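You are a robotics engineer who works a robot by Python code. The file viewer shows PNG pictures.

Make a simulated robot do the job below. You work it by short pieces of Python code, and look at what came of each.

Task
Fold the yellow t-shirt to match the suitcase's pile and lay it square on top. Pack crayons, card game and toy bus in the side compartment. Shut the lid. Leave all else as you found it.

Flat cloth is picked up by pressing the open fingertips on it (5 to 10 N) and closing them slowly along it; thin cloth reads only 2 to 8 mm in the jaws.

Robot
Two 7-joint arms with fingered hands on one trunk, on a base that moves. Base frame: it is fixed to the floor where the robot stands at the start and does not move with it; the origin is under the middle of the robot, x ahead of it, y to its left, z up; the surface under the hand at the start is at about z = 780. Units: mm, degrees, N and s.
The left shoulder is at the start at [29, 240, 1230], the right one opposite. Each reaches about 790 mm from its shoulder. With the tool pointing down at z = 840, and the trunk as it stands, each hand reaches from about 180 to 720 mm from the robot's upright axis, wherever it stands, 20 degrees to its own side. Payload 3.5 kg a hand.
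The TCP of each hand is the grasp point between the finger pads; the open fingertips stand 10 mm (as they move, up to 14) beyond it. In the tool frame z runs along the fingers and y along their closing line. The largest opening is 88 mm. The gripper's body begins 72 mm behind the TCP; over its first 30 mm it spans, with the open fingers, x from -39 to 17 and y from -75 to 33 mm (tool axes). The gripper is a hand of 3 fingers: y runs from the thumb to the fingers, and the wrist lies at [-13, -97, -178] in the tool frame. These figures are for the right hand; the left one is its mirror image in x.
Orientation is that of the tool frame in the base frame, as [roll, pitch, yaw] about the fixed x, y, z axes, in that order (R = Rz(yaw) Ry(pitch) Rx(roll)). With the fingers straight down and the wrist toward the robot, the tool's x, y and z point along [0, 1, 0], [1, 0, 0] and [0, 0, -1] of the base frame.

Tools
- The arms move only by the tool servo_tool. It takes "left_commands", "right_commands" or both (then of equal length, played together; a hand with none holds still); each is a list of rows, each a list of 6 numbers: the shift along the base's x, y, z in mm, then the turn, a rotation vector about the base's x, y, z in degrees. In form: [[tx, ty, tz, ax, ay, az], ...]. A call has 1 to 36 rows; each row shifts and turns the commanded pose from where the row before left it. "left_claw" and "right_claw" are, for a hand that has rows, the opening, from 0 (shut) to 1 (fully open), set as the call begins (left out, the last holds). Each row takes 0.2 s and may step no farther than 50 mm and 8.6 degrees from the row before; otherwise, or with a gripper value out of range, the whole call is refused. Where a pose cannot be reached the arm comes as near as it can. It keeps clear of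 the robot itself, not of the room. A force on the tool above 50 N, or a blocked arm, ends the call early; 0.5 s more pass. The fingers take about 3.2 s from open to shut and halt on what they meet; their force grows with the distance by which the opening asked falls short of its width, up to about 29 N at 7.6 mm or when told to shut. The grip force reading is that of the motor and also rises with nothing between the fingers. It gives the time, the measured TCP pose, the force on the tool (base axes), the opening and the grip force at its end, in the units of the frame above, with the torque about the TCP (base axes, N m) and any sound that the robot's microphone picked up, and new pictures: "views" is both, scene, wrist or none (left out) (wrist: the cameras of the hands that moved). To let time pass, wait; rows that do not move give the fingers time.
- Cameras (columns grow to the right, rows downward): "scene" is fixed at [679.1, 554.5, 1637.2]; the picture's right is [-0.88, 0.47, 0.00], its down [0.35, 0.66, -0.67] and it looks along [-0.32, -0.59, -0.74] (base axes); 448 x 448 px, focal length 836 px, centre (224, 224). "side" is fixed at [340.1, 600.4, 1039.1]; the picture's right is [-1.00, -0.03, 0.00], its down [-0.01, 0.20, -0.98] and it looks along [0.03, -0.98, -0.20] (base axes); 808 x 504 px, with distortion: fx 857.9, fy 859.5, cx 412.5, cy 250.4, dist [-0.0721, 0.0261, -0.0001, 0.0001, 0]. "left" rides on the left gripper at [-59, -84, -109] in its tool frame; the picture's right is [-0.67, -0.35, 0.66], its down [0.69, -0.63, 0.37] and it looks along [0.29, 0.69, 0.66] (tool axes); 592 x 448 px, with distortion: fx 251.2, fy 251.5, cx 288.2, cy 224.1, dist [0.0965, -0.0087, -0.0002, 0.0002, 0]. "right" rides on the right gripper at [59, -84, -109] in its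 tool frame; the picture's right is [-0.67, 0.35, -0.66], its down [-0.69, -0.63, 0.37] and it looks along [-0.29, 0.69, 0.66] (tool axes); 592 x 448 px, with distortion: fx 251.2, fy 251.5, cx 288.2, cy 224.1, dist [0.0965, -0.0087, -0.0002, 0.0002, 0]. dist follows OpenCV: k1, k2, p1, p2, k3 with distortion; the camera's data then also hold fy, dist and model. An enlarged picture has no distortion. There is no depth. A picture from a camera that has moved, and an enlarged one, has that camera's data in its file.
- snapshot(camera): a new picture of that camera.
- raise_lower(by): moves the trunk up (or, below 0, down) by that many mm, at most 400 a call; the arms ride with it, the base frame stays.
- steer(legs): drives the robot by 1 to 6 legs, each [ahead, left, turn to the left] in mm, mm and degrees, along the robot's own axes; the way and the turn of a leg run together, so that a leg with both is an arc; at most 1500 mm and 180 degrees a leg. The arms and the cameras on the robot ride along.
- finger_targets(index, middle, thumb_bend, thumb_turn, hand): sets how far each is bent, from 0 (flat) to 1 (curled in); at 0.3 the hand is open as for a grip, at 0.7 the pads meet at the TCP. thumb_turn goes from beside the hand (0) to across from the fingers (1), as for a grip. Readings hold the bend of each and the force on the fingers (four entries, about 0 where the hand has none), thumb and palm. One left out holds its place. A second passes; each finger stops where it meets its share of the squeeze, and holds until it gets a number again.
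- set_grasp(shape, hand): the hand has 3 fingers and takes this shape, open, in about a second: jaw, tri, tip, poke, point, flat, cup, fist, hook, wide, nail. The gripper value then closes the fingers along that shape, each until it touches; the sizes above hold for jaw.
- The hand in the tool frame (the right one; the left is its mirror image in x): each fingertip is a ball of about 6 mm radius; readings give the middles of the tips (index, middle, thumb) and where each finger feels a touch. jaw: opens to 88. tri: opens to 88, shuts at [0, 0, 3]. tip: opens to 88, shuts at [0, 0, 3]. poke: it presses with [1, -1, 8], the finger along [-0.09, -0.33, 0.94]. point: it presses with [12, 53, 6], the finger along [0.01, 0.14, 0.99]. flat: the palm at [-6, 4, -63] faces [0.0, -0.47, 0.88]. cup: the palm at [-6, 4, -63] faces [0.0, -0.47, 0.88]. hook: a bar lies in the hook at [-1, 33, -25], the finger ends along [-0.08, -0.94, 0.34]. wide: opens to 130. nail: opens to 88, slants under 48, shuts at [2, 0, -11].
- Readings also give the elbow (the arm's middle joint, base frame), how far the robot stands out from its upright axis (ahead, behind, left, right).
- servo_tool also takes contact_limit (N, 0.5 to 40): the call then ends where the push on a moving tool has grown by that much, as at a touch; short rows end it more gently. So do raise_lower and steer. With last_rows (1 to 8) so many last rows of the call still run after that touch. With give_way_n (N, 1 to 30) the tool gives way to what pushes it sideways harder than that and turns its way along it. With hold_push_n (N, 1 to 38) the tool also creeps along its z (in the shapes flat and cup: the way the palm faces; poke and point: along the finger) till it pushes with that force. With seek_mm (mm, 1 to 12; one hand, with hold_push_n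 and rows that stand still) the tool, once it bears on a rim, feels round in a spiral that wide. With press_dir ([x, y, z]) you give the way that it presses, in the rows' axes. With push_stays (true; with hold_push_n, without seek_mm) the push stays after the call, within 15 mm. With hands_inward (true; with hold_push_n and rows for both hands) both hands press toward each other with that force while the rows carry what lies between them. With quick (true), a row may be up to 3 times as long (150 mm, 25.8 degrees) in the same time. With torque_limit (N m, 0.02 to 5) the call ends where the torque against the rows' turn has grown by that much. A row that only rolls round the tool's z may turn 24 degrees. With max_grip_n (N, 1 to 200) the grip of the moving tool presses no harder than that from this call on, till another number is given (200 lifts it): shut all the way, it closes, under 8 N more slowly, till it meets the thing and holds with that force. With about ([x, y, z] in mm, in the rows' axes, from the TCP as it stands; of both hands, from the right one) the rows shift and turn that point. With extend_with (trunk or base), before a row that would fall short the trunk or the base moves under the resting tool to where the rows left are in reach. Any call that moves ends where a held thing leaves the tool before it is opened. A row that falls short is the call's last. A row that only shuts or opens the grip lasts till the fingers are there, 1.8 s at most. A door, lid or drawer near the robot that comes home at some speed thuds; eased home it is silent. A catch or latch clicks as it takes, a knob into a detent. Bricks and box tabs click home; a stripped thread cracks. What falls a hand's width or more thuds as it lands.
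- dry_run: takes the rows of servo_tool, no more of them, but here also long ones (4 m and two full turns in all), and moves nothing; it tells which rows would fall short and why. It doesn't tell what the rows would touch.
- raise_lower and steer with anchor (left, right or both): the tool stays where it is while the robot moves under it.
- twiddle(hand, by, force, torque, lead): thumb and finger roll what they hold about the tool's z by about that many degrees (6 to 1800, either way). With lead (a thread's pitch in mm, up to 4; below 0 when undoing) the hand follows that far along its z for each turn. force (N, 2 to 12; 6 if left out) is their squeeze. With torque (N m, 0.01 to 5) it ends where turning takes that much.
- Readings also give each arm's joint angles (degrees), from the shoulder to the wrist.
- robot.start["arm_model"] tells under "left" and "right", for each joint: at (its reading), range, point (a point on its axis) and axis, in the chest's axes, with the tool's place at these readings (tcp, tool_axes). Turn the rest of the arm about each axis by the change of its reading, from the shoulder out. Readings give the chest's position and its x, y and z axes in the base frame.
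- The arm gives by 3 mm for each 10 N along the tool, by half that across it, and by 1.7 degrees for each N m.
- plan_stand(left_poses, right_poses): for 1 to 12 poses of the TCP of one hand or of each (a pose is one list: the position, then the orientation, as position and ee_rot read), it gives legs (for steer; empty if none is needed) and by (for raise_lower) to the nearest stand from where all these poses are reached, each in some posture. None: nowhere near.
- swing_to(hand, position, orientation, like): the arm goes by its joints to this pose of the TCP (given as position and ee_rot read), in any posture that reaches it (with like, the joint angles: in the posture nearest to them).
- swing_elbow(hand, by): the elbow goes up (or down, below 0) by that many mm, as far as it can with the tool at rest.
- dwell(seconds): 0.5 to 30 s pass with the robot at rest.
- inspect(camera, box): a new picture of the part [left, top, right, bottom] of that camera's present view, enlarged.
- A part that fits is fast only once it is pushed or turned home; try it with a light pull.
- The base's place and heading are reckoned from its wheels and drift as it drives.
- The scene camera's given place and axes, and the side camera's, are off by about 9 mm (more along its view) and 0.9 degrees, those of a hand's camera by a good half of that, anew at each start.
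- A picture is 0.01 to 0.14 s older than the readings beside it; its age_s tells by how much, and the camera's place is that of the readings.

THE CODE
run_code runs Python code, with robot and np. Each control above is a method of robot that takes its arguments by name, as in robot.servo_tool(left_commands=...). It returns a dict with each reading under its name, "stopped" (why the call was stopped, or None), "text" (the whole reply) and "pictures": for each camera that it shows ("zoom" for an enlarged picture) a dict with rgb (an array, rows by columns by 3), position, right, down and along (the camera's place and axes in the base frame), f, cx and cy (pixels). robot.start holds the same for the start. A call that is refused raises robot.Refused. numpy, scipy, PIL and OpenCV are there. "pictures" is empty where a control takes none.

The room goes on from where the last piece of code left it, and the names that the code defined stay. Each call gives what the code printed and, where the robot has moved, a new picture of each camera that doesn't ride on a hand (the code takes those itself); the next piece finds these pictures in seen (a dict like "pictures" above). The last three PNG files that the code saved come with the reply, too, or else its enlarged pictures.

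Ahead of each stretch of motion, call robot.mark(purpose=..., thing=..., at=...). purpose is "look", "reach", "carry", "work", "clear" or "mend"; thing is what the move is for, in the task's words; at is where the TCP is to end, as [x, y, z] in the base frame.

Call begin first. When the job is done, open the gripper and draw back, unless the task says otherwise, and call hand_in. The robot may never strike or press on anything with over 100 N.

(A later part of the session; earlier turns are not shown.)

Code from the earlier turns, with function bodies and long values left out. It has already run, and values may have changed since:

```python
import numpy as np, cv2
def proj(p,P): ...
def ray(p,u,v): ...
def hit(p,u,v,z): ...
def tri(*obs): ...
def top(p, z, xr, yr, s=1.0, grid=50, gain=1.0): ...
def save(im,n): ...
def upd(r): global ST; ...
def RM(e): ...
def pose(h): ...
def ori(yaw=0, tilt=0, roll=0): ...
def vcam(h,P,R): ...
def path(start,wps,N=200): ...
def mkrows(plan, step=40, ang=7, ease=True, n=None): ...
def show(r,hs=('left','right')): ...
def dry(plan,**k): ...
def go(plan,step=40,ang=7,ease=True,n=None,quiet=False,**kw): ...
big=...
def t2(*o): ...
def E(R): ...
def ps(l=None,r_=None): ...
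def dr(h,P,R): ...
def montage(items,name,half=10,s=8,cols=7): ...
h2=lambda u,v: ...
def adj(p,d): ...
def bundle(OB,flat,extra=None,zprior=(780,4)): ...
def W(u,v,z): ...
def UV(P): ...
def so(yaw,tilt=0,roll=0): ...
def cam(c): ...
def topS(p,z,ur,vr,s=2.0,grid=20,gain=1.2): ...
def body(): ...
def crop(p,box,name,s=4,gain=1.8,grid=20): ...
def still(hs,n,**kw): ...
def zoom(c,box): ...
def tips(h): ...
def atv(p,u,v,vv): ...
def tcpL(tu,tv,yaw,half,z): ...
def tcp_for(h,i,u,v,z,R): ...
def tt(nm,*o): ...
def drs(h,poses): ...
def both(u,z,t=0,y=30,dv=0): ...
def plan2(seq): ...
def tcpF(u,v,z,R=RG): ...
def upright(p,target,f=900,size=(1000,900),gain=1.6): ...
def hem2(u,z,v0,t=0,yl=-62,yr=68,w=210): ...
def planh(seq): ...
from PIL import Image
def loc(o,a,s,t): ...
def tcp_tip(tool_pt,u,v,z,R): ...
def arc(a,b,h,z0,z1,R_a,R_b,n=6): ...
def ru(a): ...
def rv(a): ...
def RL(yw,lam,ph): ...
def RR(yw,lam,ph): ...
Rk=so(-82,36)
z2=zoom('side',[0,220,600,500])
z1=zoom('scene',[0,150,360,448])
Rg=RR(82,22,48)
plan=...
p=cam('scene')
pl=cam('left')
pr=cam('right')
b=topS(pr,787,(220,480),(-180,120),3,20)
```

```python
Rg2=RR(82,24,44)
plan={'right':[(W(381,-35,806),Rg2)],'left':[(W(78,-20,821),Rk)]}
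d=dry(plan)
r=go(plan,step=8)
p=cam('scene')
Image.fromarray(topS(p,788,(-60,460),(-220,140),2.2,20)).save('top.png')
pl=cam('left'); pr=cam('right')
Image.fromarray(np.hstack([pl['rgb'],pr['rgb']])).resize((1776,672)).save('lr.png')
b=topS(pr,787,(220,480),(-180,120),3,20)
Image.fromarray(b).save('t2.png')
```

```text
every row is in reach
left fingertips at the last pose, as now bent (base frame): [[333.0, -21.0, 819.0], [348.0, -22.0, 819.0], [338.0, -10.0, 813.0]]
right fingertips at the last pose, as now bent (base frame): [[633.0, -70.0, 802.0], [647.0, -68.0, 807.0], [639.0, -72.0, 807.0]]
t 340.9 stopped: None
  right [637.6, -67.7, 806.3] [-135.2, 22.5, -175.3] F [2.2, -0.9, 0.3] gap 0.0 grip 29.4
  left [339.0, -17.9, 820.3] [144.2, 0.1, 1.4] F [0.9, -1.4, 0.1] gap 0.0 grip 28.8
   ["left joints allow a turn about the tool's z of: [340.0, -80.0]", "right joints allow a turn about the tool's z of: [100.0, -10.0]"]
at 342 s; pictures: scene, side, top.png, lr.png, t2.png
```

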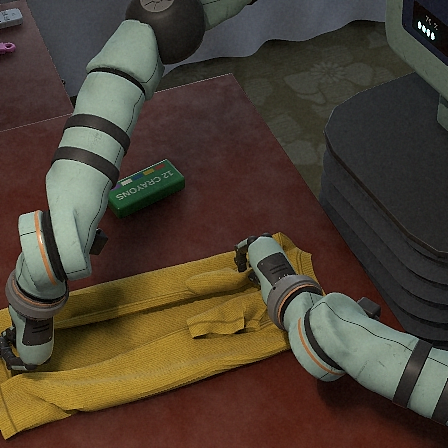

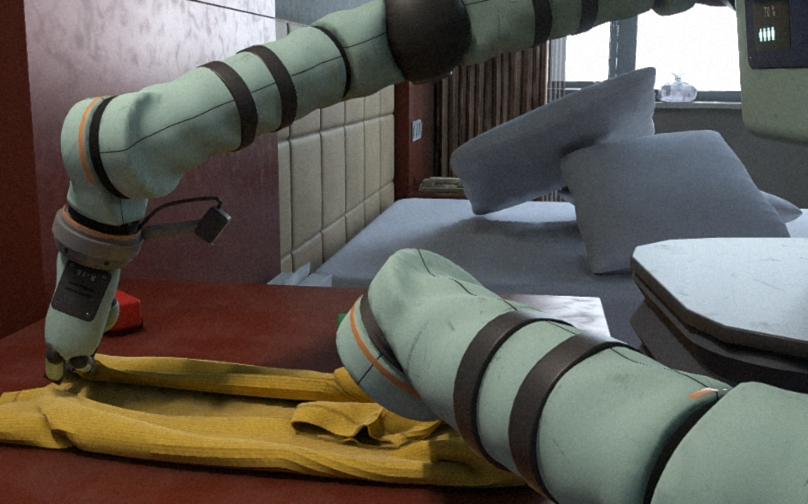

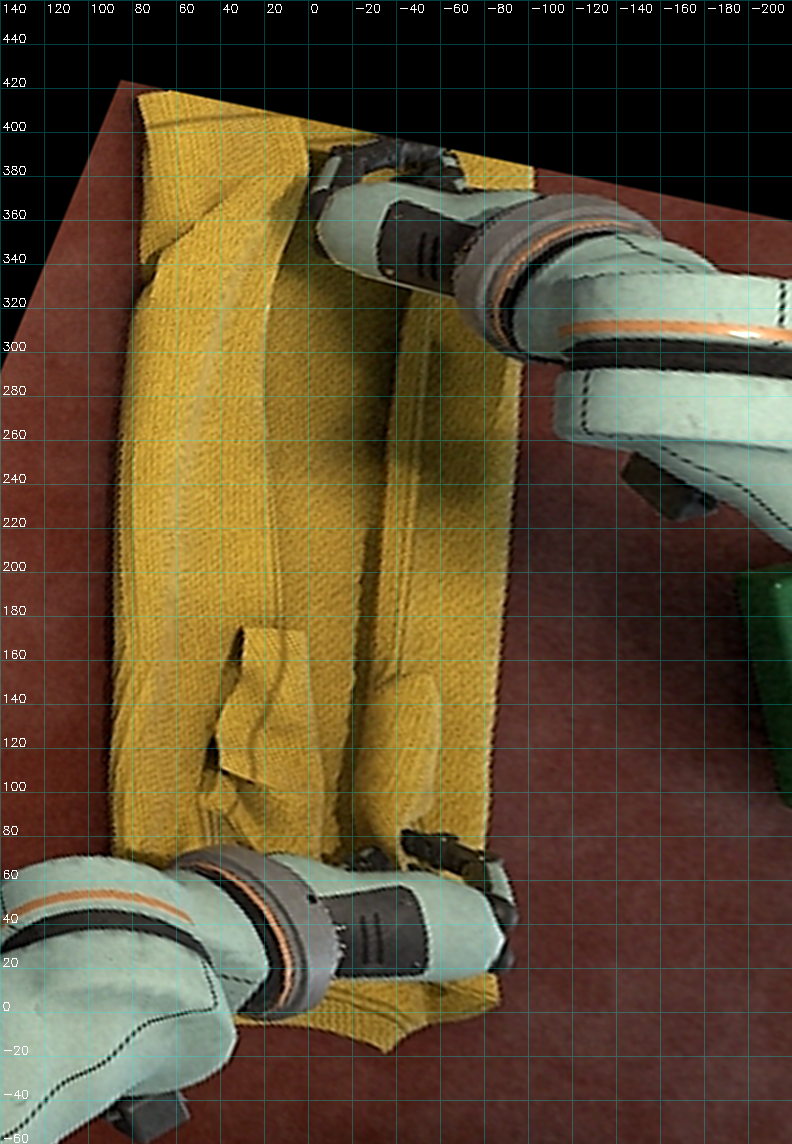

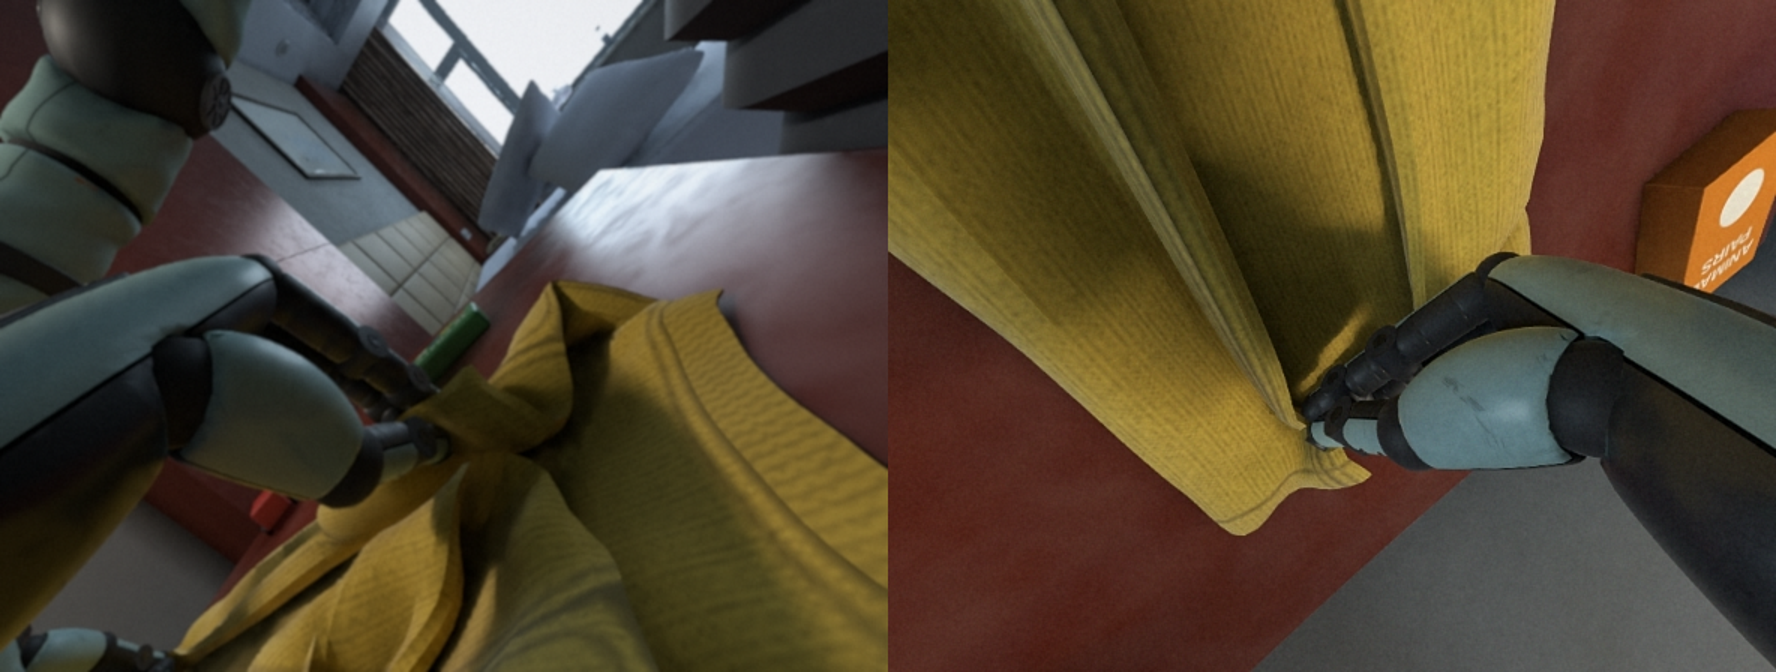

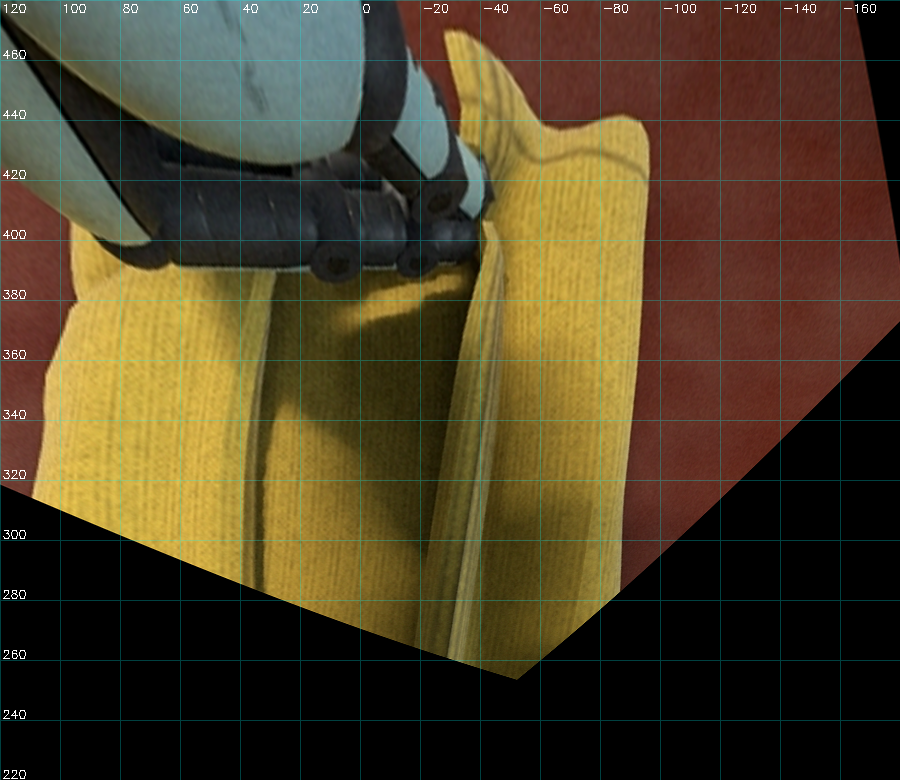

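```python
robot.mark(purpose='clear',thing='yellow t-shirt',at=list(W(120,-120,885)))
r=robot.servo_tool(left_commands=[[0,0,1,0,0,0]]*5,right_commands=[[0,0,1.3,0,0,0]]*5,left_claw=0.32,right_claw=0.32); upd(r)
plan={'right':[(W(376,-22,828),RR(82,22,38)),(W(330,-40,875),RR(76,12,16)),(W(150,-120,890),so(60,0))],
      'left':[(W(78,-4,838),so(-82,32)),(W(76,40,880),so(-75,18)),(W(70,140,890),so(-60,0))]}
d=dry(plan)
r=go(plan,step=30)
p=cam('scene')
Image.fromarray(topS(p,788,(-60,460),(-220,140),2.2,20)).save('top.png')
pl=cam('left'); pr=cam('right')
Image.fromarray(np.hstack([pl['rgb'],pr['rgb']])).resize((1776,672)).save('lr.png')
z2=zoom('side',[0,304,600,504]); big(z2,'z2.png',1.8)
```

```text
every row is in reach
left fingertips at the last pose, as now bent (base frame): [[352.0, 120.0, 887.0], [365.0, 126.0, 887.0], [340.0, 160.0, 887.0]]
right fingertips at the last pose, as now bent (base frame): [[407.0, -107.0, 887.0], [418.0, -116.0, 888.0], [386.0, -143.0, 887.0]]
t 347.4 stopped: None
  right [398.5, -126.6, 890.4] [179.8, 0.4, 143.5] F [0.0, 0.0, 0.6] gap 27.8 grip 0.1
  left [348.5, 140.2, 889.8] [179.8, -0.1, 23.3] F [0.3, -1.2, 2.0] gap 29.4 grip 0.0
   ["left joints allow a turn about the tool's z of: [270.0, -30.0]", "right joints allow a turn about the tool's z of: [70.0, -270.0]"]
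at 347 s; pictures: scene, side, top.png, lr.png, z2.png
```

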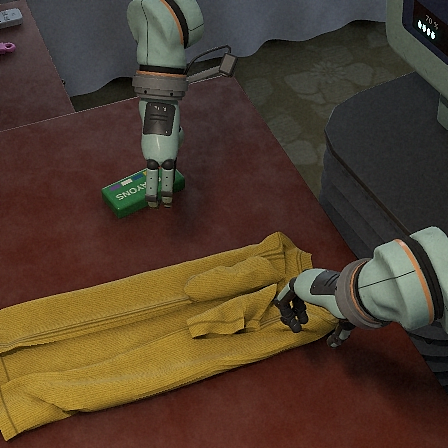

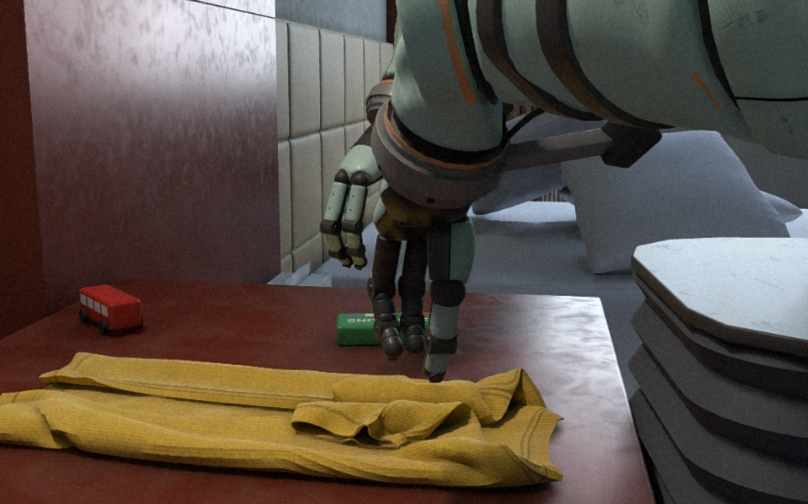

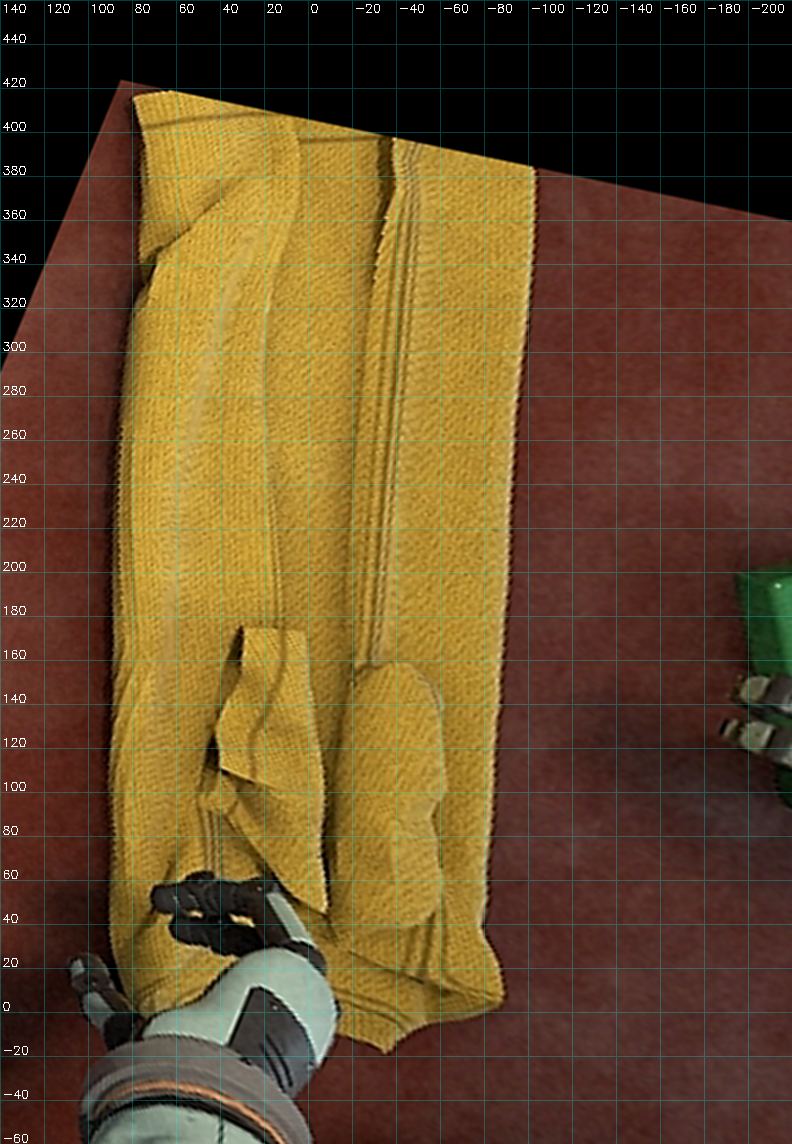

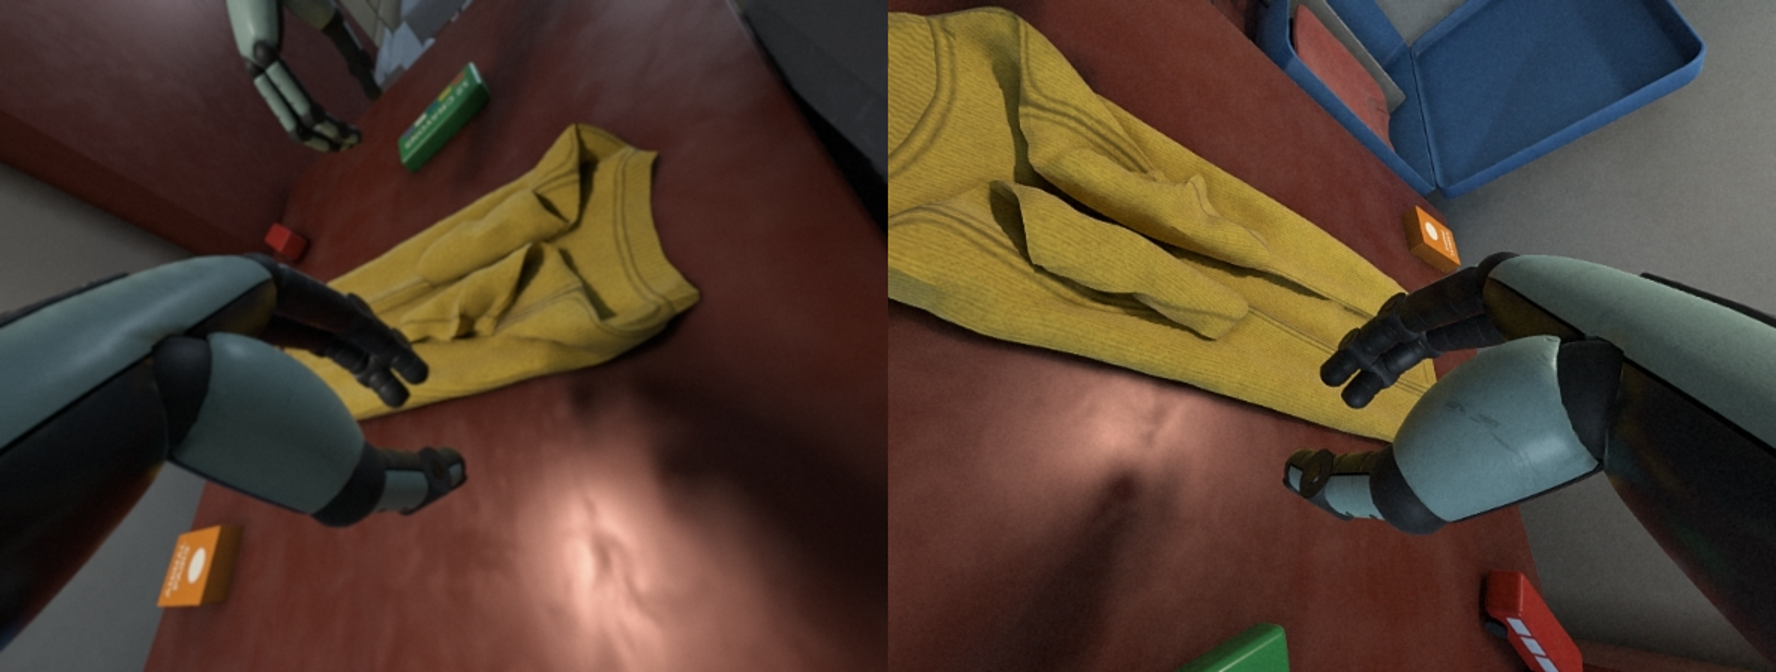

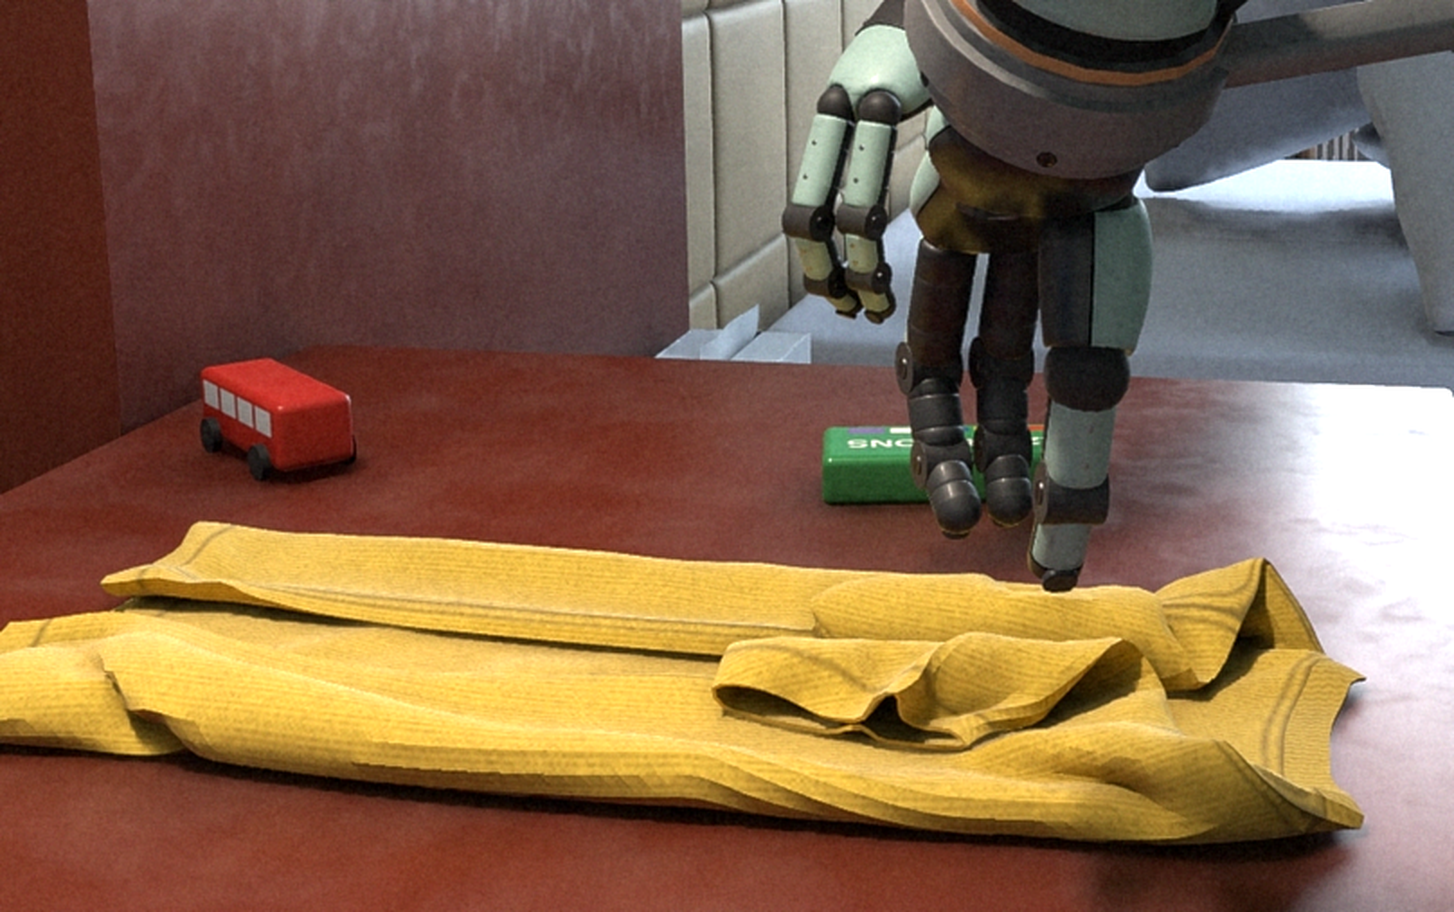

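```python
def halfpath(u0,v0,yw0,yw1,sk=-0.05,sp=207,uend=370,zend=822):
    out=[]
    rad=sp-u0
    for a,k in [(18,0.97),(38,0.97),(60,0.98),(82,0.99),(100,0.99),(120,0.98),(140,0.97),(157,0.96)]:
        u=sp-rad*k*np.cos(np.radians(a)); z=792+rad*k*np.sin(np.radians(a))
        f=a/180
        out.append((W(u,v0+sk*(u-u0),z),so(yw0+(yw1-yw0)*f,0)))
    out.append((W(uend,v0+sk*(uend-u0),zend),so(yw1,0)))
    return out
for yl,yr,ul,ur in [(-50,55,32,30),(-55,60,32,30),(-60,65,30,28),(-45,50,34,34)]:
    app={'left':[(W(45,90,855),so(yl,0)),(W(ul,64,830),so(yl,0)),(W(ul,64,793),so(yl,0))],
         'right':[(W(60,-75,860),so(yr,0)),(W(ur,-56,835),so(yr,0)),(W(ur,-56,793),so(yr,0))]}
    full={'left':app['left']+halfpath(ul,64,yl,-45),'right':app['right']+halfpath(ur,-56,yr,50)}
    print(yl,yr); d=dry(full)
```

```text
-50 55
every row is in reach
left fingertips at the last pose, as now bent (base frame): [[645.0, -3.0, 819.0], [656.0, 6.0, 819.0], [623.0, 33.0, 819.0]]
right fingertips at the last pose, as now bent (base frame): [[634.0, -86.0, 819.0], [644.0, -96.0, 819.0], [608.0, -118.0, 819.0]]
-55 60
every row is in reach
left fingertips at the last pose, as now bent (base frame): [[645.0, -3.0, 819.0], [656.0, 6.0, 819.0], [623.0, 33.0, 819.0]]
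right fingertips at the last pose, as now bent (base frame): [[634.0, -86.0, 819.0], [644.0, -96.0, 819.0], [608.0, -118.0, 819.0]]
-60 65
every row is in reach
left fingertips at the last pose, as now bent (base frame): [[646.0, -3.0, 819.0], [656.0, 6.0, 819.0], [623.0, 33.0, 819.0]]
right fingertips at the last pose, as now bent (base frame): [[634.0, -86.0, 819.0], [644.0, -96.0, 819.0], [608.0, -118.0, 819.0]]
-45 50
every row is in reach
left fingertips at the last pose, as now bent (base frame): [[646.0, -3.0, 819.0], [656.0, 7.0, 819.0], [623.0, 33.0, 819.0]]
right fingertips at the last pose, as now bent (base frame): [[634.0, -86.0, 819.0], [644.0, -96.0, 819.0], [608.0, -118.0, 819.0]]
at 347 s; pictures: scene, side
```

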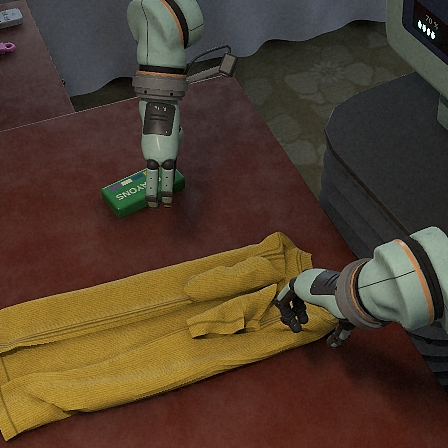

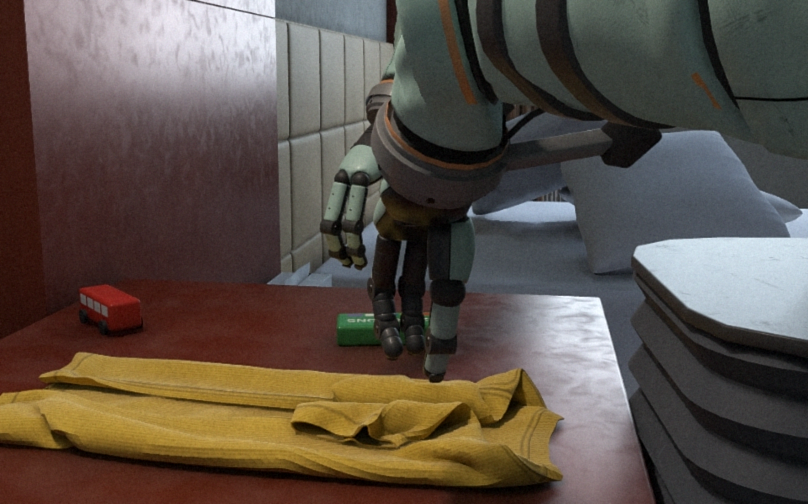

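```python
a=topS(pl,793,(-40,140),(-120,120),3.5,20)
b=topS(pr,793,(-40,140),(-120,120),3.5,20)
Image.fromarray(np.hstack([a,b])).save('t2.png')
z3=zoom('left',[320,60,490,260]); big(z3,'z3.png',1.8)
```

```text
at 347 s; pictures: t2.png, z3.png
```

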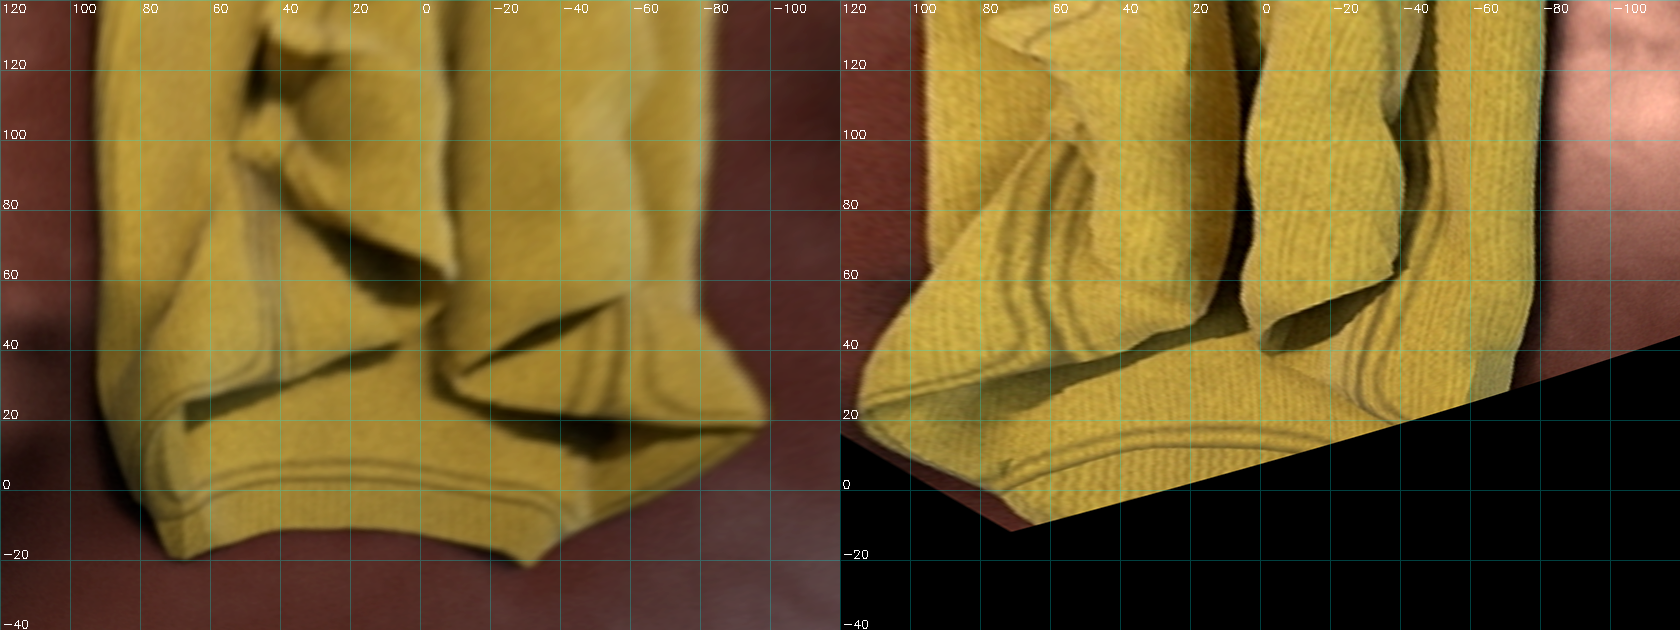

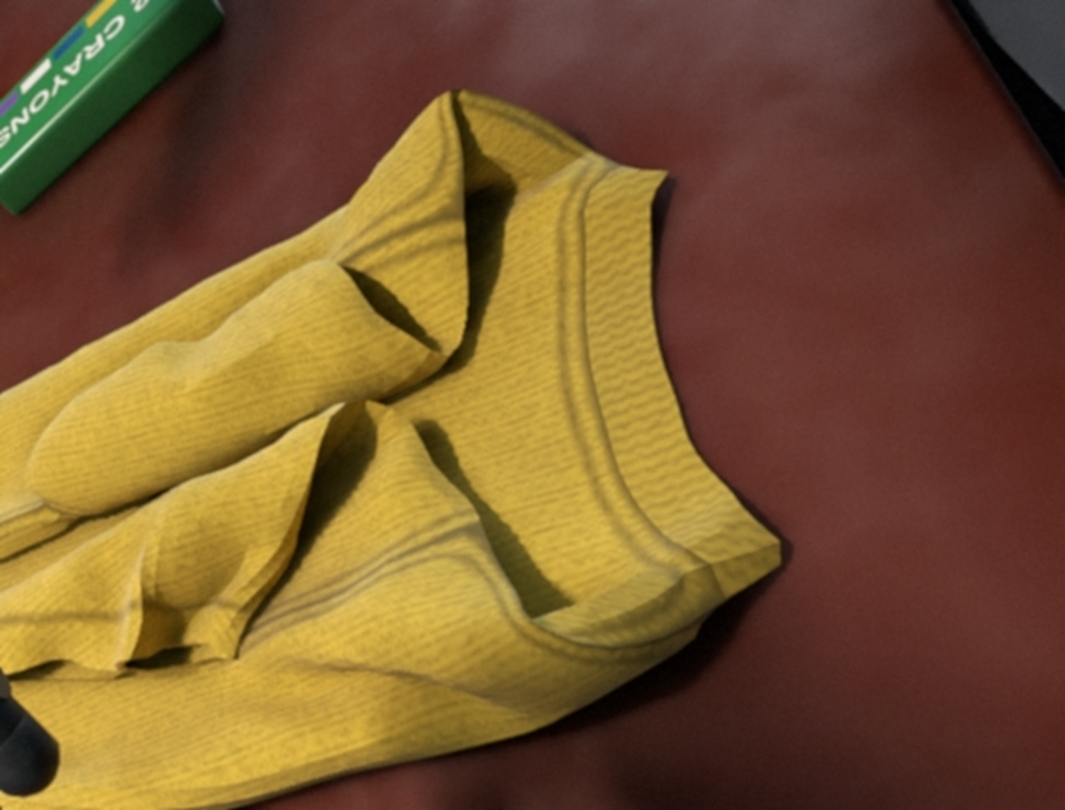

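```python
yl,yr=-45,50
app={'left':[(W(42,80,850),so(yl,0)),(W(33,62,825),so(yl,0)),(W(33,62,799),so(yl,0))],
     'right':[(W(55,-72,855),so(yr,0)),(W(31,-54,828),so(yr,0)),(W(31,-54,799),so(yr,0))]}
d=dry(app)
robot.mark(purpose='reach',thing='yellow t-shirt',at=list(W(33,62,794)))
r=go(app,left_claw=0.42,right_claw=0.42,step=30)
r=still(['left','right'],6,hold_push_n=8)
pl=cam('left'); pr=cam('right')
Image.fromarray(np.hstack([pl['rgb'],pr['rgb']])).resize((1776,672)).save('lr0.png')
r=still(['left','right'],9,hold_push_n=8,left_claw=0,right_claw=0)
pl=cam('left'); pr=cam('right')
Image.fromarray(np.hstack([pl['rgb'],pr['rgb']])).resize((1776,672)).save('lr.png')
p=cam('scene')
Image.fromarray(topS(p,788,(-60,460),(-220,140),2.2,20)).save('top.png')
```

```text
every row is in reach
left fingertips at the last pose, as now bent (base frame): [[312.0, 50.0, 796.0], [323.0, 59.0, 796.0], [290.0, 85.0, 796.0]]
right fingertips at the last pose, as now bent (base frame): [[299.0, -29.0, 796.0], [309.0, -39.0, 796.0], [273.0, -61.0, 796.0]]
t 349.5 stopped: None
  left [302.7, 68.8, 799.3] [-179.8, -0.3, 38.8] F [0.7, -1.1, 1.3] gap 34.3 grip 0.0
  right [287.6, -46.7, 798.9] [-179.9, 0.1, 133.7] F [0.7, 0.3, 0.4] gap 34.8 grip 0.1
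   ["left joints allow a turn about the tool's z of: [280.0, -90.0]", "right joints allow a turn about the tool's z of: [90.0, -60.0]"]
t 351.0 stopped: None
  left [302.4, 68.8, 793.0] [180.0, -0.3, 38.8] F [1.8, -1.5, 4.2] gap 37.3 grip 0.1
  right [288.1, -46.4, 792.6] [179.6, 0.1, 133.8] F [-0.6, -0.4, 8.1] gap 35.6 grip 0.0
   ["left joints allow a turn about the tool's z of: [290.0, -90.0]", "right joints allow a turn about the tool's z of: [90.0, -60.0]"]
t 355.2 stopped: None
  left [303.0, 68.2, 793.1] [179.9, -0.4, 38.8] F [2.2, -0.6, 7.2] gap 0.8 grip 28.9
  right [287.6, -45.4, 792.2] [179.8, 0.1, 133.8] F [-0.4, 0.5, 7.9] gap 1.6 grip 28.7
   ["left joints allow a turn about the tool's z of: [290.0, -90.0]", "right joints allow a turn about the tool's z of: [90.0, -60.0]"]
at 355 s; pictures: scene, side, lr0.png, lr.png, top.png
```

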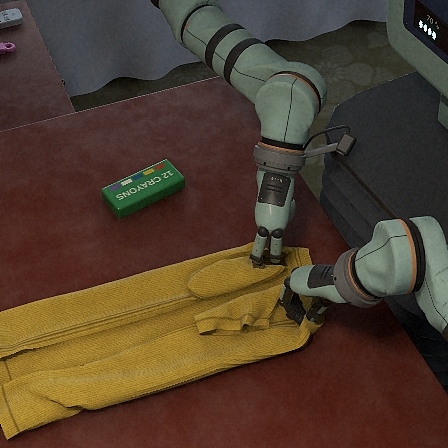

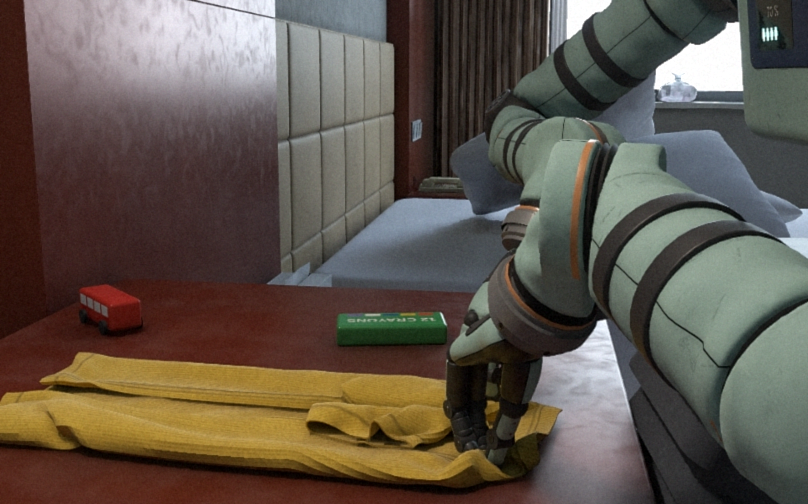

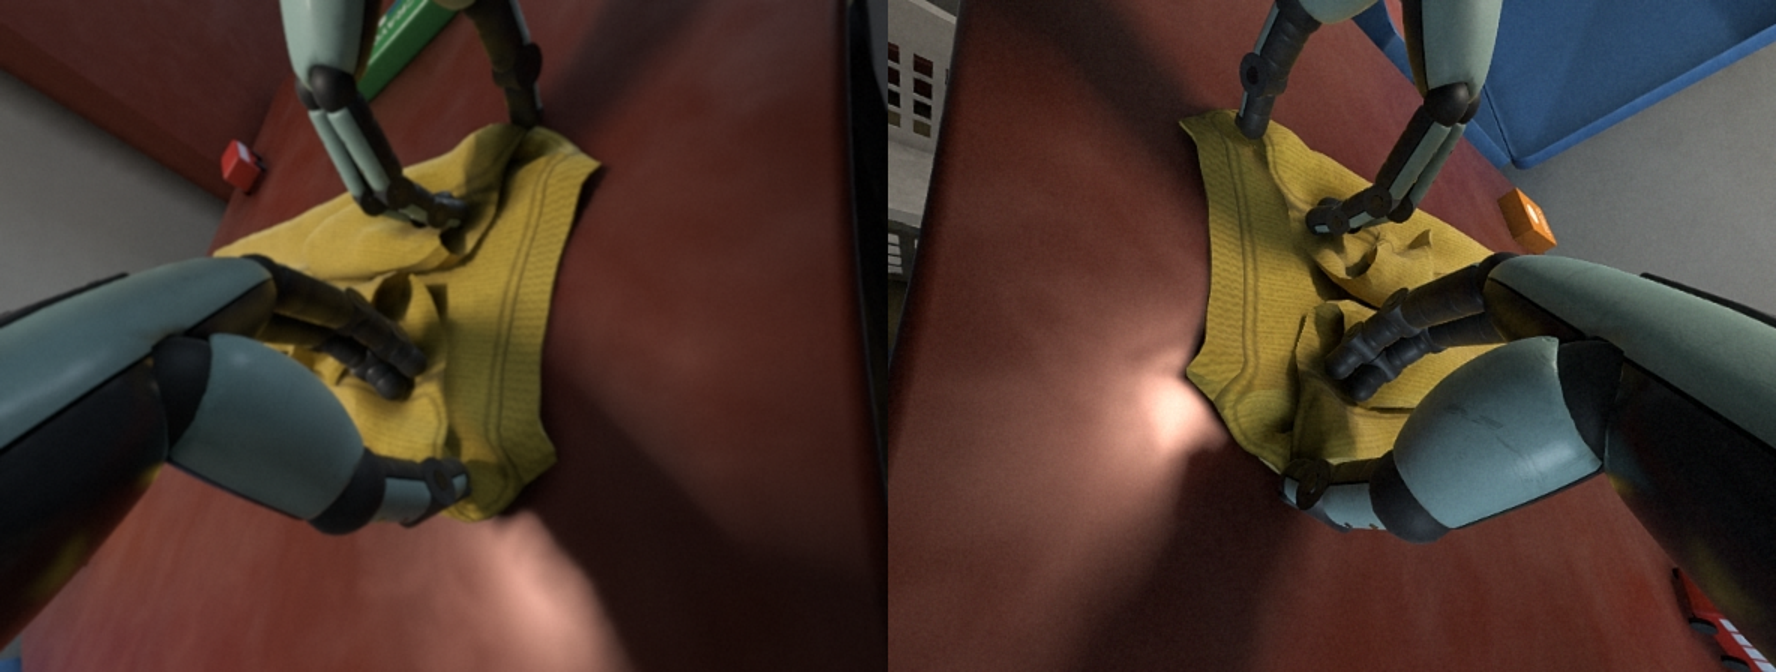

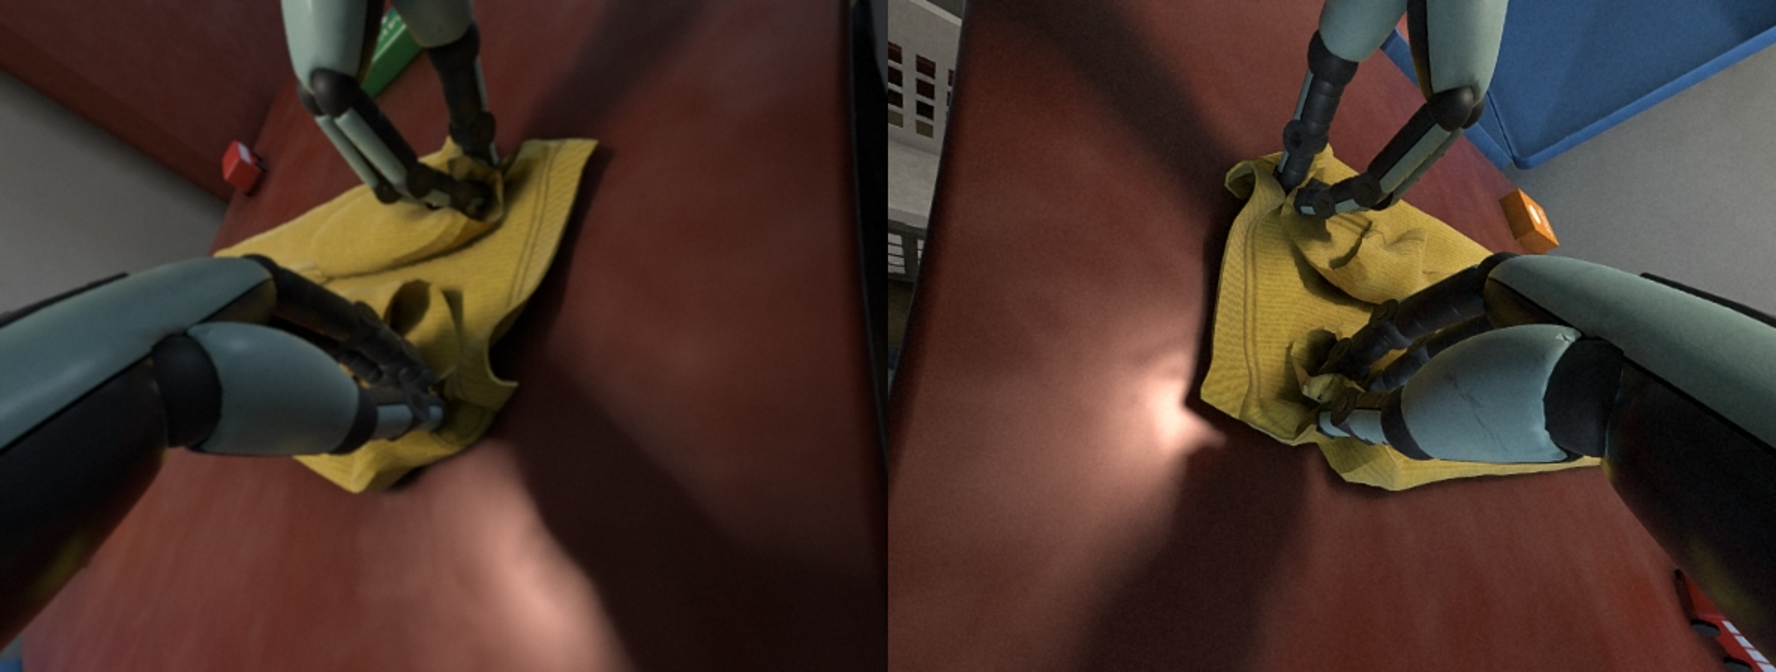

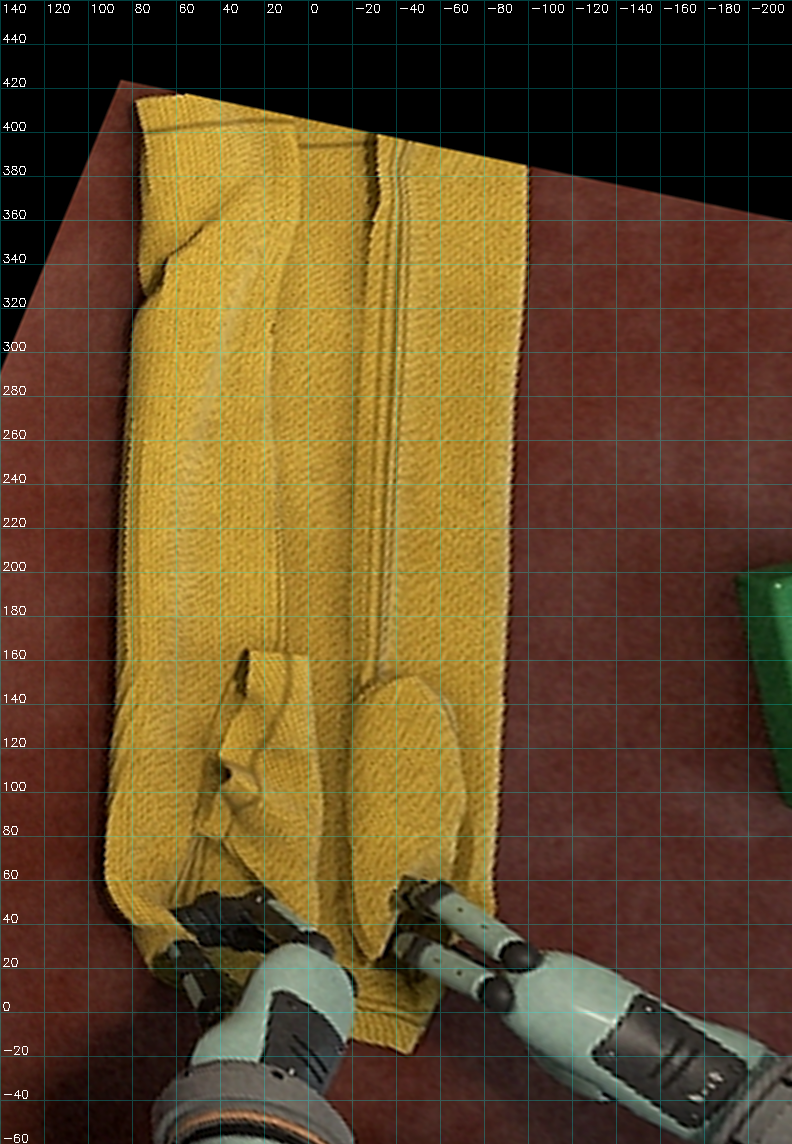

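```python
hl=halfpath(33,60,yl,-42,sk=-0.043,sp=205); hr=halfpath(31,-52,yr,48,sk=-0.043,sp=205)
plan={'left':hl[:4],'right':hr[:4]}
robot.mark(purpose='work',thing='yellow t-shirt',at=list(hl[-1][0]))
r=go(plan,step=22)
pl=cam('left'); pr=cam('right')
Image.fromarray(np.hstack([pl['rgb'],pr['rgb']])).resize((1776,672)).save('lr.png')
z2=zoom('side',[0,100,600,500]); big(z2,'z2.png',1.5)
```

```text
t 359.0 stopped: None
  left [449.8, 43.4, 957.5] [-179.9, 0.3, 39.8] F [-0.9, -0.6, 0.1] gap 0.5 grip 29.2
  right [437.6, -69.4, 959.4] [-179.9, -0.1, 132.7] F [-1.5, 0.6, -1.1] gap 0.8 grip 29.0
   ["left joints allow a turn about the tool's z of: [110.0, -80.0]", "right joints allow a turn about the tool's z of: [70.0, -120.0]"]
at 360 s; pictures: scene, side, lr.png, z2.png
```

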